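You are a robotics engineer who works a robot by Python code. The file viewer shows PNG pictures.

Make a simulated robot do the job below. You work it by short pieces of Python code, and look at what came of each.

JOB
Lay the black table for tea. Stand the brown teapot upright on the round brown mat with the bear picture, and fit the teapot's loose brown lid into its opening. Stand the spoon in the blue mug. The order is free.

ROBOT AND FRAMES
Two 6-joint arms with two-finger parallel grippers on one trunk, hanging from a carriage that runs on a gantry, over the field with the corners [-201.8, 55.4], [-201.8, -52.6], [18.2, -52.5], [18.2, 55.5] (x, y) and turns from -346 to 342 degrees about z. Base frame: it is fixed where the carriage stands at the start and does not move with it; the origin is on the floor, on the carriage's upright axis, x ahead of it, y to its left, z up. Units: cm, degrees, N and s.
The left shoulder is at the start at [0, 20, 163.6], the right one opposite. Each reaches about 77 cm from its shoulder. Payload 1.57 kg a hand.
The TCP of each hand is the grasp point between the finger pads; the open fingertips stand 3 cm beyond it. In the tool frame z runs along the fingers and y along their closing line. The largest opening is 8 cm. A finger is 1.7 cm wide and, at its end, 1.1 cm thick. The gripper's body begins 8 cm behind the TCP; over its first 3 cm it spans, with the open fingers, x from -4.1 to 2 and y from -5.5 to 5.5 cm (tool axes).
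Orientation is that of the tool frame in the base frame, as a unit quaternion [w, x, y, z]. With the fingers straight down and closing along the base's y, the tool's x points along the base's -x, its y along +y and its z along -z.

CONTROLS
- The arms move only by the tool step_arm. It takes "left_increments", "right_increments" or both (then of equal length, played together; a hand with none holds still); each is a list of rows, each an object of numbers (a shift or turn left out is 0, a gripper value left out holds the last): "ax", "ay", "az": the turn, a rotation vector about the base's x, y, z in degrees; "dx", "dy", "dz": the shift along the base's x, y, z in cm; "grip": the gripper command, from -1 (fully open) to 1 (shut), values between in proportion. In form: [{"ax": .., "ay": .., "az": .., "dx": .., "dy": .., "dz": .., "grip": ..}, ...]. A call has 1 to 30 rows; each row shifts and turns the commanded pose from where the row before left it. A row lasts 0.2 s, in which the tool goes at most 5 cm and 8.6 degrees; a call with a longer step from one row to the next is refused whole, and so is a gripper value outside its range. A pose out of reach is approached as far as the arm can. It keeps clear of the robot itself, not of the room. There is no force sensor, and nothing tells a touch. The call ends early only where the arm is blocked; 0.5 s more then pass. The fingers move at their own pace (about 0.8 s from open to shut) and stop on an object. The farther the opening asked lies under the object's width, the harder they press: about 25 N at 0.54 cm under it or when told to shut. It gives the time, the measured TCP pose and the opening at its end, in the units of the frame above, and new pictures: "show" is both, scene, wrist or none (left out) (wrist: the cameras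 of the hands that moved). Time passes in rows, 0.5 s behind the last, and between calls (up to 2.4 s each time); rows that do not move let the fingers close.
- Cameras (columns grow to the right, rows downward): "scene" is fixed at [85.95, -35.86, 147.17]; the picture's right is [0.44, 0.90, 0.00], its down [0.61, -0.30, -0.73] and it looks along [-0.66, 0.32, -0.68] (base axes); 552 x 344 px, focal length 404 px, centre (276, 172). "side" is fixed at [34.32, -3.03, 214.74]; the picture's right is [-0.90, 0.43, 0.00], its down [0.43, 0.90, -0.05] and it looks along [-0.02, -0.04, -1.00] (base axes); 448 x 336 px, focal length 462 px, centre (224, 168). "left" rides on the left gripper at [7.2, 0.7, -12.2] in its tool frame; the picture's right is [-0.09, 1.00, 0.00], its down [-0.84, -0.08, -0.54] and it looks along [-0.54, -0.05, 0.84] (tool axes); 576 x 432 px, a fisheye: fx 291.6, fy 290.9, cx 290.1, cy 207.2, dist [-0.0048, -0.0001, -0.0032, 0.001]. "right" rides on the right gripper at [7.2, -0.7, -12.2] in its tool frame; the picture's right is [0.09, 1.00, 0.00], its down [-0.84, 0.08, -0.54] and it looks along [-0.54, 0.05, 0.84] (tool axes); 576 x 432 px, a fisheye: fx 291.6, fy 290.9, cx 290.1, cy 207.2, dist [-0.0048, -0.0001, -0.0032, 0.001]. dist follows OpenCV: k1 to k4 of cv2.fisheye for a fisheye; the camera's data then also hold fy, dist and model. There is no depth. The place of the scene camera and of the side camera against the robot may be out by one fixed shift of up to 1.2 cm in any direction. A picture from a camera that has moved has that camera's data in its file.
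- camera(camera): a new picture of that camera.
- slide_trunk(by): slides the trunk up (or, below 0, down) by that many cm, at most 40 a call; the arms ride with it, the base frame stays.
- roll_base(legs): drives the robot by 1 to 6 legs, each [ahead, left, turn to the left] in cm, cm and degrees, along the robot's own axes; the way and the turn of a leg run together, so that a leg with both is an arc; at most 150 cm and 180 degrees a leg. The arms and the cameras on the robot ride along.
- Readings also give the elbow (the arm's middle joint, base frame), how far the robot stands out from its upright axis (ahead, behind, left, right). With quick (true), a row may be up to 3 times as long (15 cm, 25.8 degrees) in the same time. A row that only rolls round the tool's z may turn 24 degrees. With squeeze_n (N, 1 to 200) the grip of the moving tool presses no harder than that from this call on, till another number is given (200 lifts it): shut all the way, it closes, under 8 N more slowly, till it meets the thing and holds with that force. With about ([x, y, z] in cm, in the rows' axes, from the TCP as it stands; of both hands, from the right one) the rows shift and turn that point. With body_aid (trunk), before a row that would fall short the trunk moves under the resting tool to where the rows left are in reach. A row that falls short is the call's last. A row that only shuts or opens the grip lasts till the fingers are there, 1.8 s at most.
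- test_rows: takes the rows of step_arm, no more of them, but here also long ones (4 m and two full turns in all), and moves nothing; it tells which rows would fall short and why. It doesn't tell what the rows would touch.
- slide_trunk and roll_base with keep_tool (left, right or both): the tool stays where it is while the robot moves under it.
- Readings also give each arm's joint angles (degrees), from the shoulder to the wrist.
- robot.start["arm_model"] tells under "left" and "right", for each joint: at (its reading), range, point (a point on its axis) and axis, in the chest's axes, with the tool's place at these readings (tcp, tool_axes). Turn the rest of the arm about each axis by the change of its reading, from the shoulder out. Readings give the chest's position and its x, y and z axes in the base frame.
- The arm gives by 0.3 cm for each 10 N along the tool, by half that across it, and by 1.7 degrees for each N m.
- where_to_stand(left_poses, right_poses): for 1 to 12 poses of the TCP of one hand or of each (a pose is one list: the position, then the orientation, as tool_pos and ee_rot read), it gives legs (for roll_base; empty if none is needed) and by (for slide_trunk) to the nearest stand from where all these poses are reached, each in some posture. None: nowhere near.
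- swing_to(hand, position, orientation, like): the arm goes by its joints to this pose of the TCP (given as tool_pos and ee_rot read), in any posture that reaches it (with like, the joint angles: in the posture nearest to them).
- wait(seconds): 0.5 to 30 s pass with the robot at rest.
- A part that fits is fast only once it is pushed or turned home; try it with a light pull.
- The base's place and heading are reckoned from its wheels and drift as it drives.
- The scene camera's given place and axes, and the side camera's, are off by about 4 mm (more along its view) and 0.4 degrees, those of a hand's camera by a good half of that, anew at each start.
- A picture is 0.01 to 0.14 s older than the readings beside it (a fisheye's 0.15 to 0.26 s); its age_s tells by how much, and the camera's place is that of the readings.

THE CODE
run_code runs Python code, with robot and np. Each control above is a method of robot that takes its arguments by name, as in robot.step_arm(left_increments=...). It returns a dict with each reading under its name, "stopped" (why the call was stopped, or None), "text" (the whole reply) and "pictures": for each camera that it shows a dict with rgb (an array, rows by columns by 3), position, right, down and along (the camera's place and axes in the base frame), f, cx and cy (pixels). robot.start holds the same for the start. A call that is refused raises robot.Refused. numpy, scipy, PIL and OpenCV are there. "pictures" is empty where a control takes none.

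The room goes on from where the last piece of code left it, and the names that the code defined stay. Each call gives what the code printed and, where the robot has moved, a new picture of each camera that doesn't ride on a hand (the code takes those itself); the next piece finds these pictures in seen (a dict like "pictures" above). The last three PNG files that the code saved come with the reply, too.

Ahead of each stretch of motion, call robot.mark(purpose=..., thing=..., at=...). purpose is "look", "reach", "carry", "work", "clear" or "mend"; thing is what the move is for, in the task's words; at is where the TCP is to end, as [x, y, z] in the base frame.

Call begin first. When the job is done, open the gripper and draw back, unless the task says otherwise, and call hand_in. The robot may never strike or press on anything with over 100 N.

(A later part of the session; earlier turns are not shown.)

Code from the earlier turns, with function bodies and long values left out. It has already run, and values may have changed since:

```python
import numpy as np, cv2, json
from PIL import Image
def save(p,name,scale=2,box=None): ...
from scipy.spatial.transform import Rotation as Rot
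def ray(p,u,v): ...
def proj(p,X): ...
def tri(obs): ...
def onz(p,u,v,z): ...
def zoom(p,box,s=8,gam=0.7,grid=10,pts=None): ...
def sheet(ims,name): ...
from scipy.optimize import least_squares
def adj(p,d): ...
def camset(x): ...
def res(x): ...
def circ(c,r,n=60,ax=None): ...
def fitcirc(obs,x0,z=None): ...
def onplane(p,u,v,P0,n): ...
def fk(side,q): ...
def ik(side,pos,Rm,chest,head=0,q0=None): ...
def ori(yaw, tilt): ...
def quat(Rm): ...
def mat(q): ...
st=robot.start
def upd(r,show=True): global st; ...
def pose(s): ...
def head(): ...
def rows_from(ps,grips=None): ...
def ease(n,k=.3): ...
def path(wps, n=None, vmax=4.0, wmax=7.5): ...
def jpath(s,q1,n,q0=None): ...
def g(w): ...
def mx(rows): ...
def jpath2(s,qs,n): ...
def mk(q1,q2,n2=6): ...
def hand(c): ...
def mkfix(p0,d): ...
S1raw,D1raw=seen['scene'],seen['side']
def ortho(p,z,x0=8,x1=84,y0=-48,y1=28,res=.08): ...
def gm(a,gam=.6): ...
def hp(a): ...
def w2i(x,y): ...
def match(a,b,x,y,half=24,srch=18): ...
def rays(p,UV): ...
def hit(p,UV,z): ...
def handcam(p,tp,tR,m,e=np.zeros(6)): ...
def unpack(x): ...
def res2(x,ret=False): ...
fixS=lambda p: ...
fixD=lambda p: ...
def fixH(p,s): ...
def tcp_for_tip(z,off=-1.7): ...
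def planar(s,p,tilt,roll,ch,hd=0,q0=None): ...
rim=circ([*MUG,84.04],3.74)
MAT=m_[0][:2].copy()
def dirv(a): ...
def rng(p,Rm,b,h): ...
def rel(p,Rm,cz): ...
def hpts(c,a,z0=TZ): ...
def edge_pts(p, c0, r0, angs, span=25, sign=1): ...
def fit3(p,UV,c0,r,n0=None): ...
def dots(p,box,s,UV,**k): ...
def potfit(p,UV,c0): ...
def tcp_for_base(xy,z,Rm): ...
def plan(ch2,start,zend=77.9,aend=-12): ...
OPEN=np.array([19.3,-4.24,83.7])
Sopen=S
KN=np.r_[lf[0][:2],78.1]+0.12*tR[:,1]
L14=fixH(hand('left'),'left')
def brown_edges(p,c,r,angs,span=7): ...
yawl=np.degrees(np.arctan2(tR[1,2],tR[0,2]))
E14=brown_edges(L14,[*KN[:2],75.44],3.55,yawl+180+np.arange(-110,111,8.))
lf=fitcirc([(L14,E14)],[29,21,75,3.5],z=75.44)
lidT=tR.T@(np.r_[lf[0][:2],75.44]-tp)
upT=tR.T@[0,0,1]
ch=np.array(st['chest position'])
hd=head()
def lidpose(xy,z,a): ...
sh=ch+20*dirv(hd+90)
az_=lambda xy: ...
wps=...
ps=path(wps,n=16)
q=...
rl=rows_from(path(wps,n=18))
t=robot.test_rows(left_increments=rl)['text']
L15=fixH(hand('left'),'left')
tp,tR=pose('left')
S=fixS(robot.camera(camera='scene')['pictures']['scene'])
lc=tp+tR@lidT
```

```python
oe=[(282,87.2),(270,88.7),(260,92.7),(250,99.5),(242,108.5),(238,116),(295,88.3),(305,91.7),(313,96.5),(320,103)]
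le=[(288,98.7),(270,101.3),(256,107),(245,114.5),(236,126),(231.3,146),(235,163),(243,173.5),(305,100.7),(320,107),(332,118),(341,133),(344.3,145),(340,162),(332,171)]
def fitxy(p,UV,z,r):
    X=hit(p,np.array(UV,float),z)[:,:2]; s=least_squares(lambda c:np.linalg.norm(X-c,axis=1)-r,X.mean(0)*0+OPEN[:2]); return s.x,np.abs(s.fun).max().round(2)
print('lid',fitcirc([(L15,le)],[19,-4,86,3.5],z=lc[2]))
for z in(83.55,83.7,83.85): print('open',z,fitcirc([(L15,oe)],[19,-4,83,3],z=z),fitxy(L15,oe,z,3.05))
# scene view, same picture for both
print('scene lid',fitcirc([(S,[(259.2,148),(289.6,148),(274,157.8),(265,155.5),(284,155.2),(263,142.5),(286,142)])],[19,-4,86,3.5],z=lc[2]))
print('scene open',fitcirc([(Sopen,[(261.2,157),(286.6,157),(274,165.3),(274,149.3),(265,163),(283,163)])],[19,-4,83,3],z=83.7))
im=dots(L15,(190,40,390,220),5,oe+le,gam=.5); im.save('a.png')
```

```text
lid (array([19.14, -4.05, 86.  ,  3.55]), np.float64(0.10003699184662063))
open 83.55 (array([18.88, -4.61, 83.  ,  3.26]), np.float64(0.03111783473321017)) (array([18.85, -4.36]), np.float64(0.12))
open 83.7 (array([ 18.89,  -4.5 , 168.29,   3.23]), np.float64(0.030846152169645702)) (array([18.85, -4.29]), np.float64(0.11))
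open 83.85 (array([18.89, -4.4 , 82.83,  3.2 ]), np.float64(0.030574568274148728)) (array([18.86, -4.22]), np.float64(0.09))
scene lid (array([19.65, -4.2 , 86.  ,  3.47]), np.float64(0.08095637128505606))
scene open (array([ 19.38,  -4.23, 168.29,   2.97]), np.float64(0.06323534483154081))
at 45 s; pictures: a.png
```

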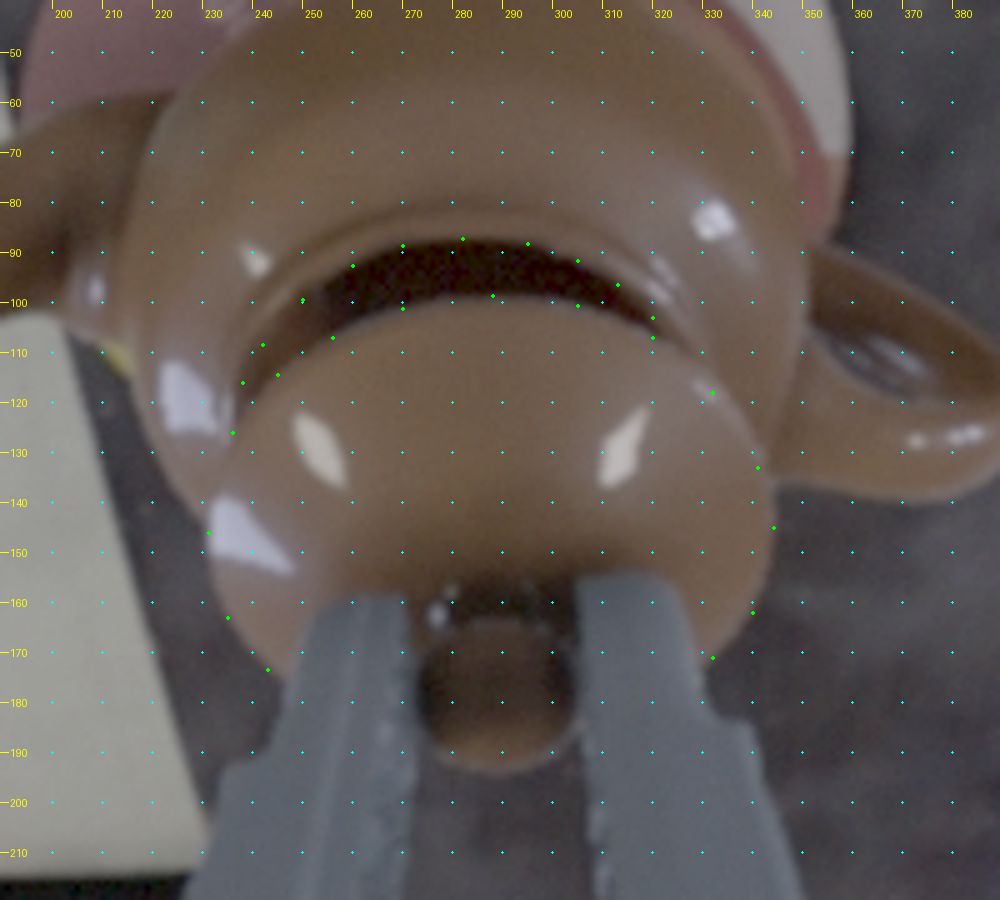

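```python
upd(robot.step_arm(left_increments=[{'dx':-.12,'dy':-.06,'dz':-.5},{'dx':-.1,'dy':-.05,'dz':-.7},{'dx':-.05,'dy':-.03,'dz':-.4}]))
```

```text
t 46.2 stopped None
left [19.13, -3.52, 89.78] [0.116, 0.671, 0.724, -0.105] w 1.87 [-51.1, -3.0, 0.0, 68.2, -0.6, -47.2, 1.0]
right [14.97, -35.04, 107.4] [0.42, 0.394, 0.79, -0.21] w 3.98 [16.9, -20.3, 0.0, 106.4, -1.6, -30.0, 1.8]
chest [5.44, 8.63, 154.3] base [5.62, 8.93, -35.2]
at 46 s; pictures: scene, side
```

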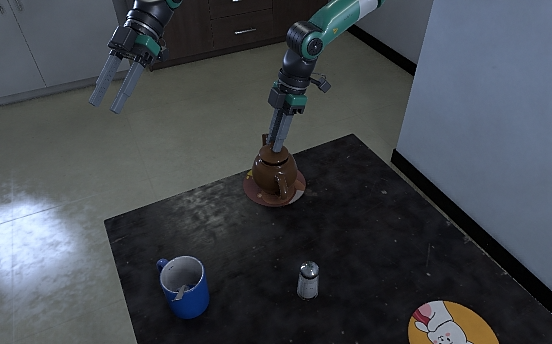

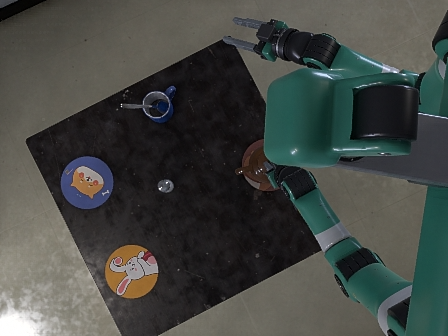

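```python
L16=fixH(hand('left'),'left'); tp,tR=pose('left')
S=fixS(robot.camera(camera='scene')['pictures']['scene'])
lc=tp+tR@lidT; print(lc,tR@upT)
l16=fitcirc([(L16,le)],[19,-4,86,3.5],z=lc[2]);print(l16)
sheet([zoom(L16,(190,40,390,220),5,gam=.5,pts=[circ([*l16[0][:2],83.7],3.1,40)]),zoom(S,(240,115,310,195),11,pts=[circ([19.38,-4.23,lc[2]],3.5,40)])],'a.png')
```

```text
[19.14 -4.32 85.21] [-0. -0.  1.]
(array([18.72, -4.05, 86.01,  3.53]), np.float64(0.1015301749704367))
at 46 s; pictures: a.png
```

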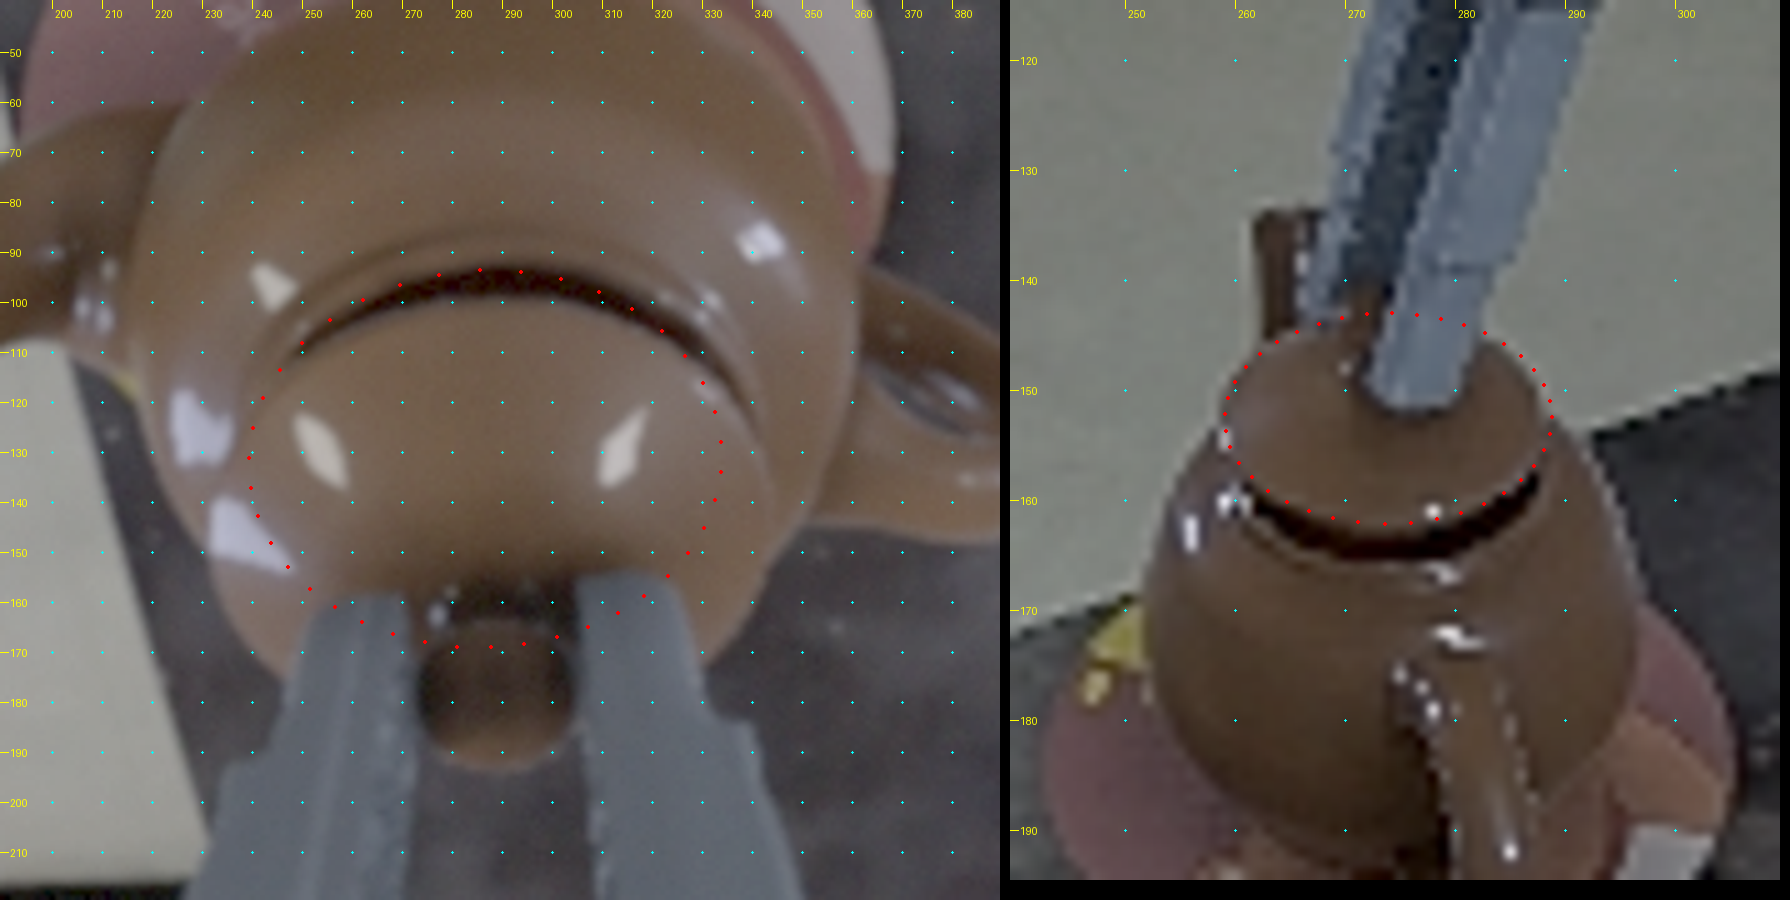

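```python
upd(robot.step_arm(left_increments=[{'dx':.11,'dz':-.25},{'dz':-.45},{'dz':-.4},{'dz':-.25}]))
```

```text
t 47.4 stopped None
left [19.15, -3.59, 88.66] [0.116, 0.672, 0.724, -0.106] w 1.87 [-50.7, -1.4, 0.0, 63.2, -0.4, -43.6, 0.6]
right [14.99, -35.01, 107.38] [0.42, 0.393, 0.79, -0.209] w 3.98 [16.9, -20.3, 0.0, 106.4, -1.5, -30.0, 1.8]
chest [5.45, 8.65, 154.33] base [5.62, 8.94, -35.2]
at 47 s; pictures: scene, side
```

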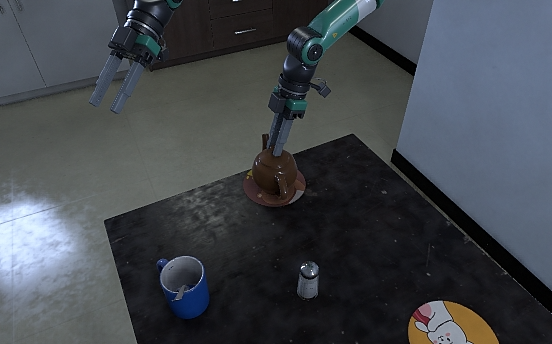

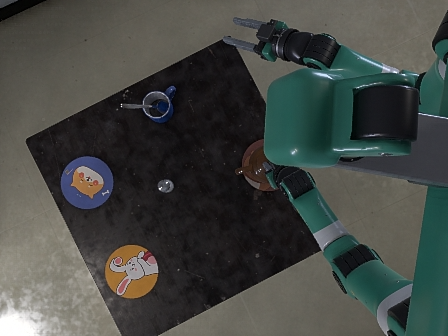

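```python
L17=fixH(hand('left'),'left'); tp,tR=pose('left')
S=fixS(robot.camera(camera='scene')['pictures']['scene'])
lc=tp+tR@lidT; print(lc,tR@upT)
sheet([dots(L17,(190,40,390,220),5,le,gam=.5),zoom(S,(240,115,310,195),11)],'a.png')
```

```text
[19.15 -4.4  84.09] [-0. -0.  1.]
at 47 s; pictures: a.png
```

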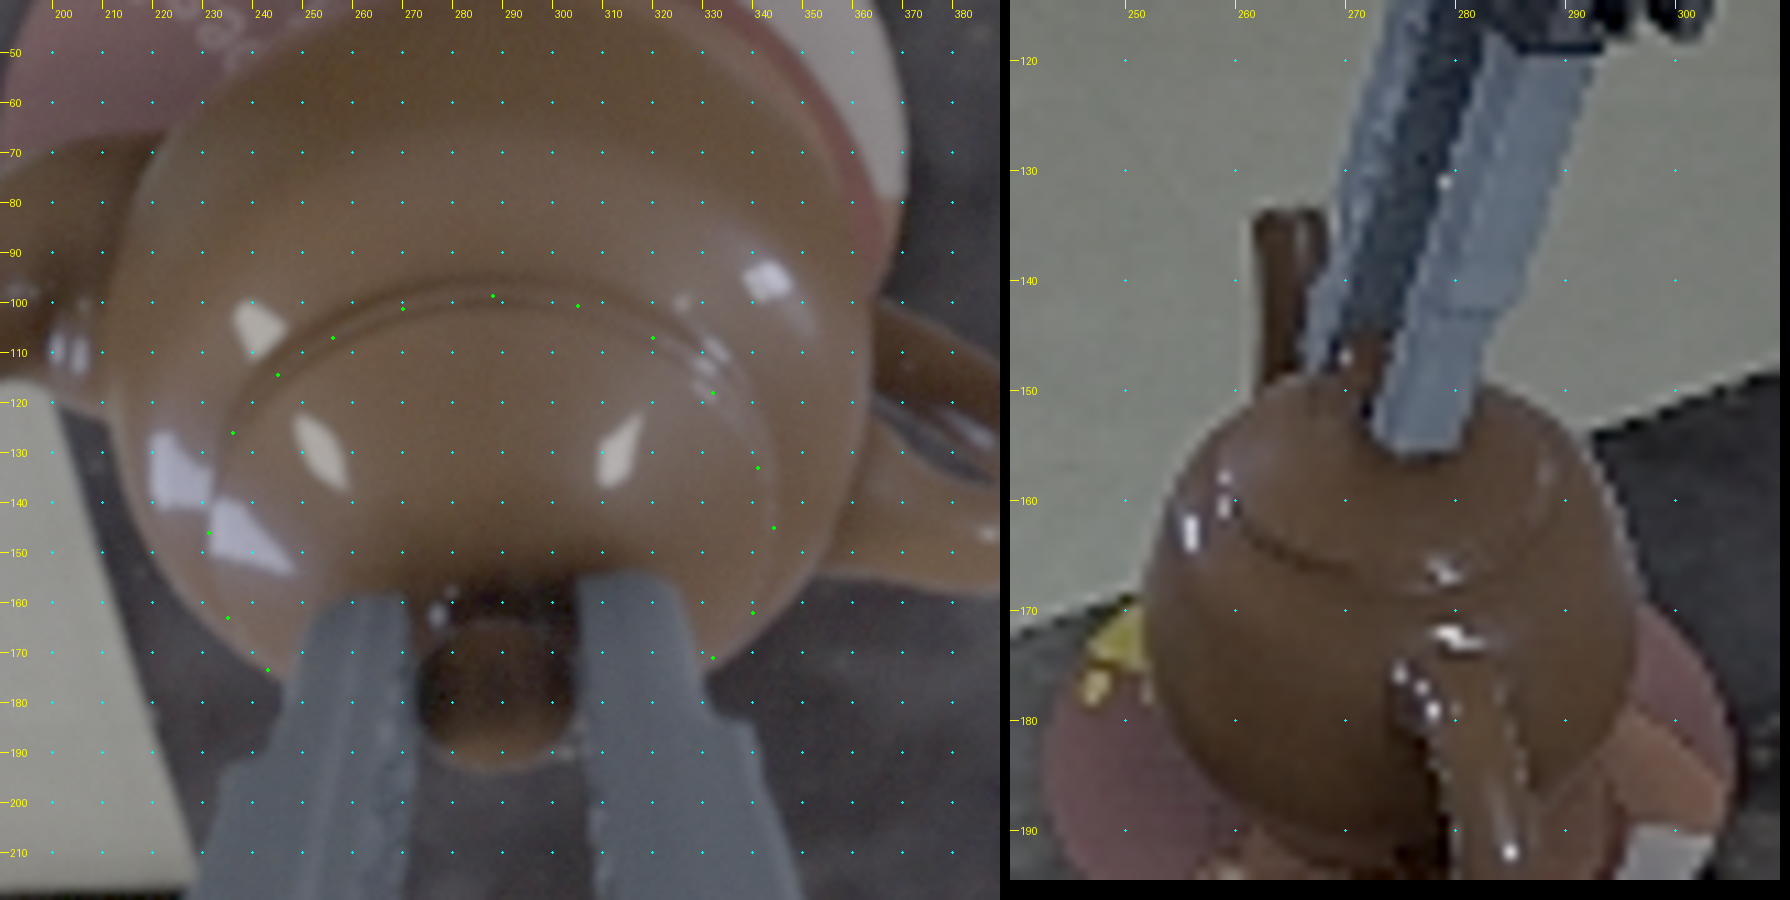

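```python
p0,r0=pose('left'); ch=np.array(st['chest position']);hd=head()
p1=p0+[0,0,-.2]; pe=np.array([20.5,3.0,99.0]); pm=p1+[0,.6,3.3]
back=path([(p1,r0),(pm,planar('left',pm,22,0,ch,hd)),(pe,planar('left',pe,42,0,ch,hd))],n=8)
rb=rows_from(back,np.r_[g(4.5),np.linspace(g(4.5),-1,7)]); t=robot.test_rows(left_increments=[{'dz':-.2}]+rb)['text'];print(t,mx(rb))
for p,r in back: print(p,'tip',p+3*r[:,2],'cam',p+r@[7.2,.7,-12.2])
if t.startswith('every') and mx(rb)[1]<8.5:
    upd(robot.step_arm(left_increments=[{'dz':-.2}]))
    robot.mark(purpose='clear',thing="teapot's loose brown lid",at=[float(v) for v in pe])
    upd(robot.step_arm(left_increments=[{'grip':g(2.6)},{'grip':g(4.5)}]+rb))
```

```text
every row is in reach (np.float64(2.2842035326596366), np.float64(5.251364435533419))
[19.15 -3.59 88.46] tip [19.23 -4.52 85.61] cam [19.03  7.06 97.83]
[19.15 -3.53 89.02] tip [19.23 -4.49 86.17] cam [19.03  7.21 98.28]
[19.15 -3.27 90.63] tip [19.23 -4.31 87.82] cam [19.    7.75 99.56]
[19.17 -2.63 92.79] tip [19.27 -3.84 90.05] cam [ 18.94   8.9  101.05]
[19.34 -1.64 94.74] tip [19.47 -3.03 92.09] cam [ 18.92  10.43 102.18]
[19.64 -0.3  96.5 ] tip [19.82 -1.9  93.96] cam [ 18.94  12.29 102.98]
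[20.07  1.36 98.  ] tip [20.32 -0.44 95.61] cam [ 18.99  14.46 103.34]
[20.39  2.57 98.77] tip [20.69  0.63 96.5 ] cam [ 19.02  15.94 103.31]
[20.5  3.  99. ] tip [20.82  1.02 96.77] cam [ 19.04  16.45 103.25]
t 48.0 stopped None
left [19.15, -3.6, 88.66] [0.117, 0.672, 0.724, -0.107] w 1.87 [-50.7, -1.4, 0.0, 63.1, -0.4, -43.5, 0.5]
right [14.98, -34.99, 107.37] [0.421, 0.394, 0.789, -0.21] w 3.98 [16.9, -20.3, 0.0, 106.4, -1.5, -30.0, 1.8]
chest [5.44, 8.67, 154.32] base [5.62, 8.94, -35.2]
t 51.0 stopped None
left [20.55, 3.03, 98.73] [0.273, 0.606, 0.711, -0.232] w 8.01 [-45.9, -32.5, 0.0, 101.4, -0.6, -27.0, 0.7]
right [15.0, -34.98, 107.31] [0.422, 0.393, 0.79, -0.21] w 3.98 [16.9, -20.3, 0.0, 106.5, -1.5, -30.1, 1.8]
chest [5.44, 8.63, 154.3] base [5.62, 8.93, -35.2]
at 51 s; pictures: scene, side
```

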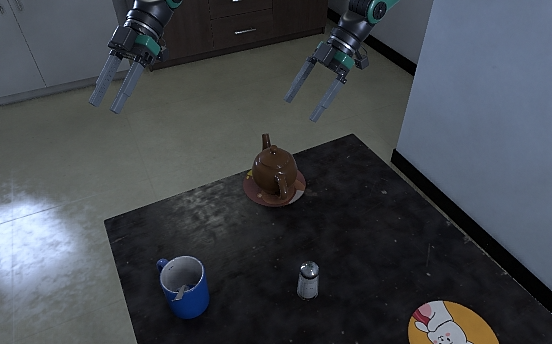

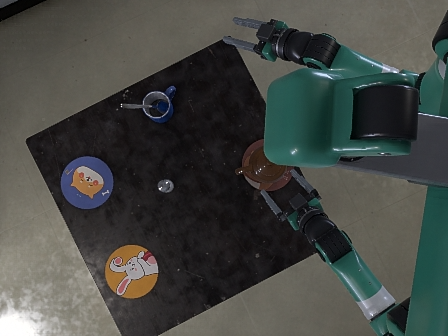

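```python
L18=fixH(hand('left'),'left'); R12=fixH(hand('right'),'right')
S=fixS(robot.camera(camera='scene')['pictures']['scene']);D=fixD(robot.camera(camera='side')['pictures']['side'])
sheet([zoom(L18,(160,0,420,180),4,gam=.5,grid=20),zoom(S,(235,120,315,210),9,pts=[circ([*MAT,74.68],8)])],'a.png')
sheet([zoom(S,(145,240,335,325),5,pts=[rim]),zoom(D,(105,70,300,210),4,pts=[rim,circ([*MAT,74.68],8)])],'b.png')
d=np.abs(np.asarray(D['rgb']).astype(int)-np.asarray(D1raw['rgb'])).sum(2);d2=np.abs(np.asarray(S['rgb']).astype(int)-np.asarray(S1raw['rgb'])).sum(2)
Image.fromarray(np.clip(np.hstack([d,d2[:336]])*2,0,255).astype(np.uint8)).save('c.png')
```

```text
at 51 s; pictures: a.png, b.png, c.png
```

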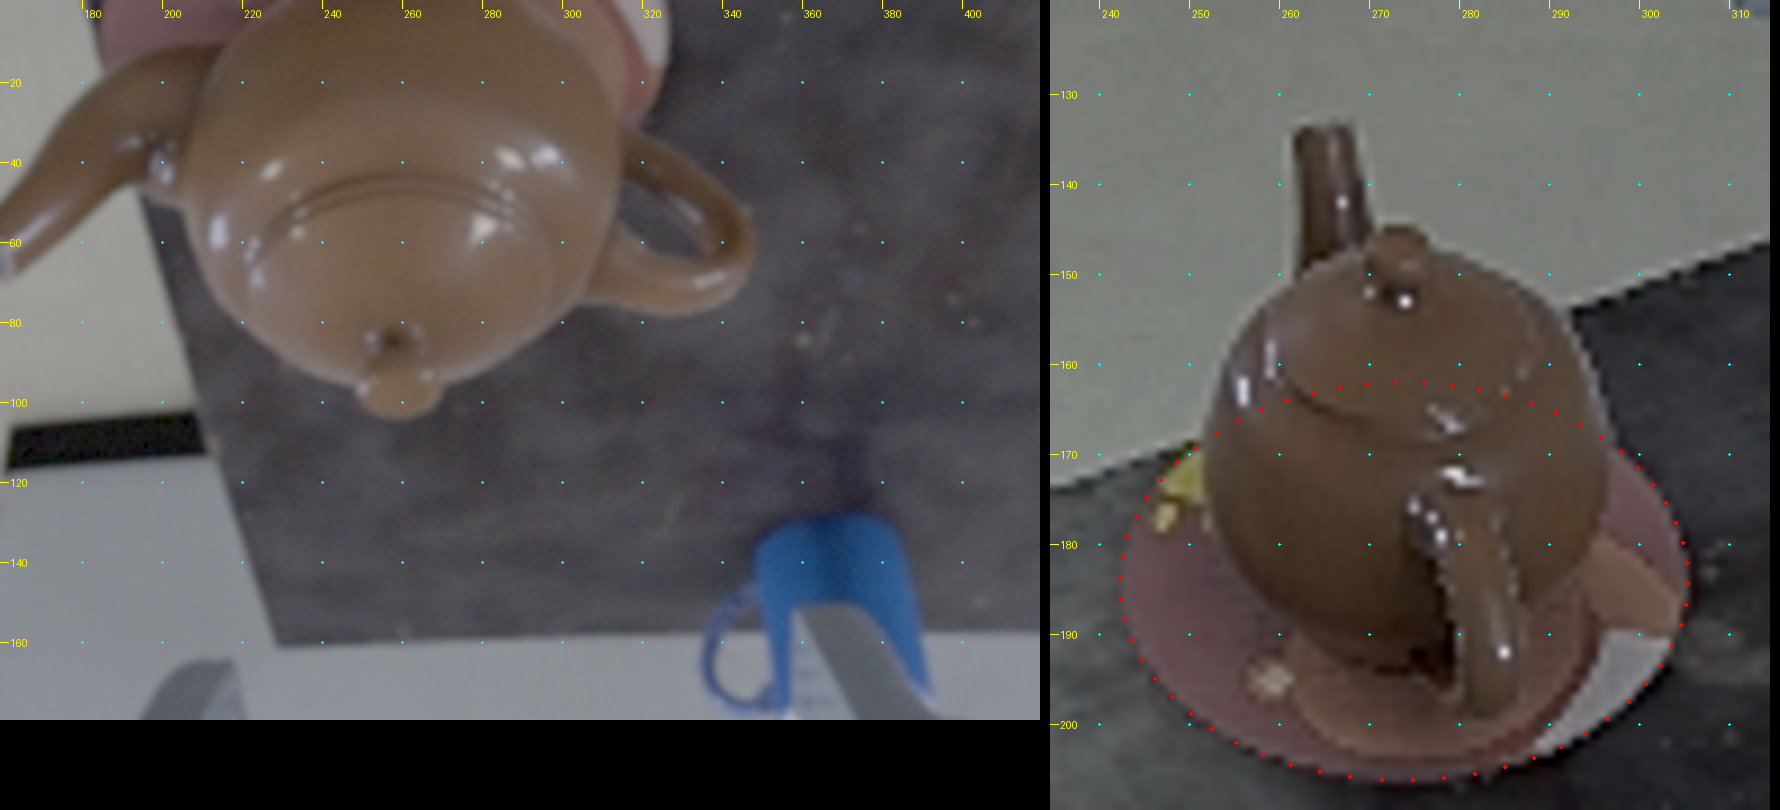

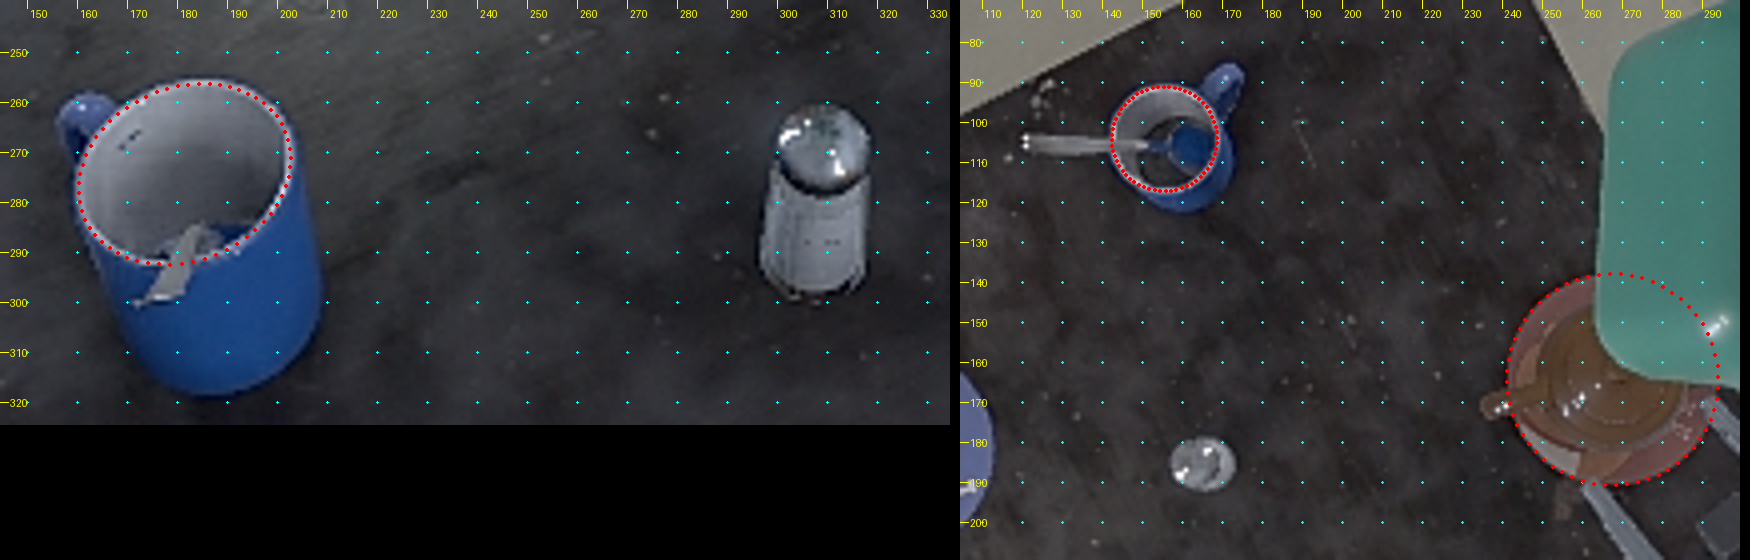

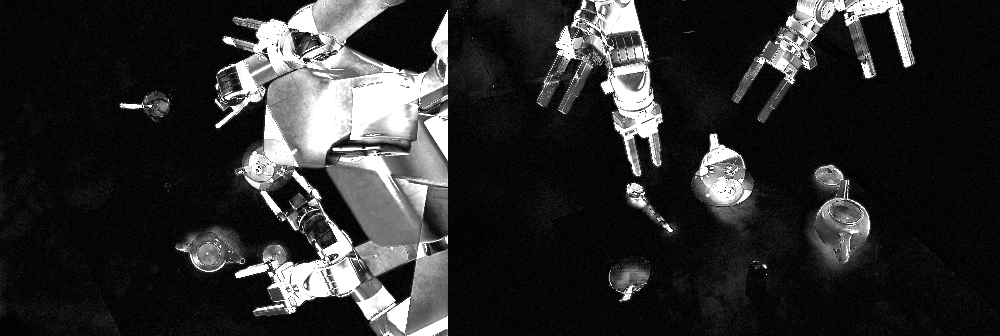

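Request:
hand_in()

```text
Handed in.
```

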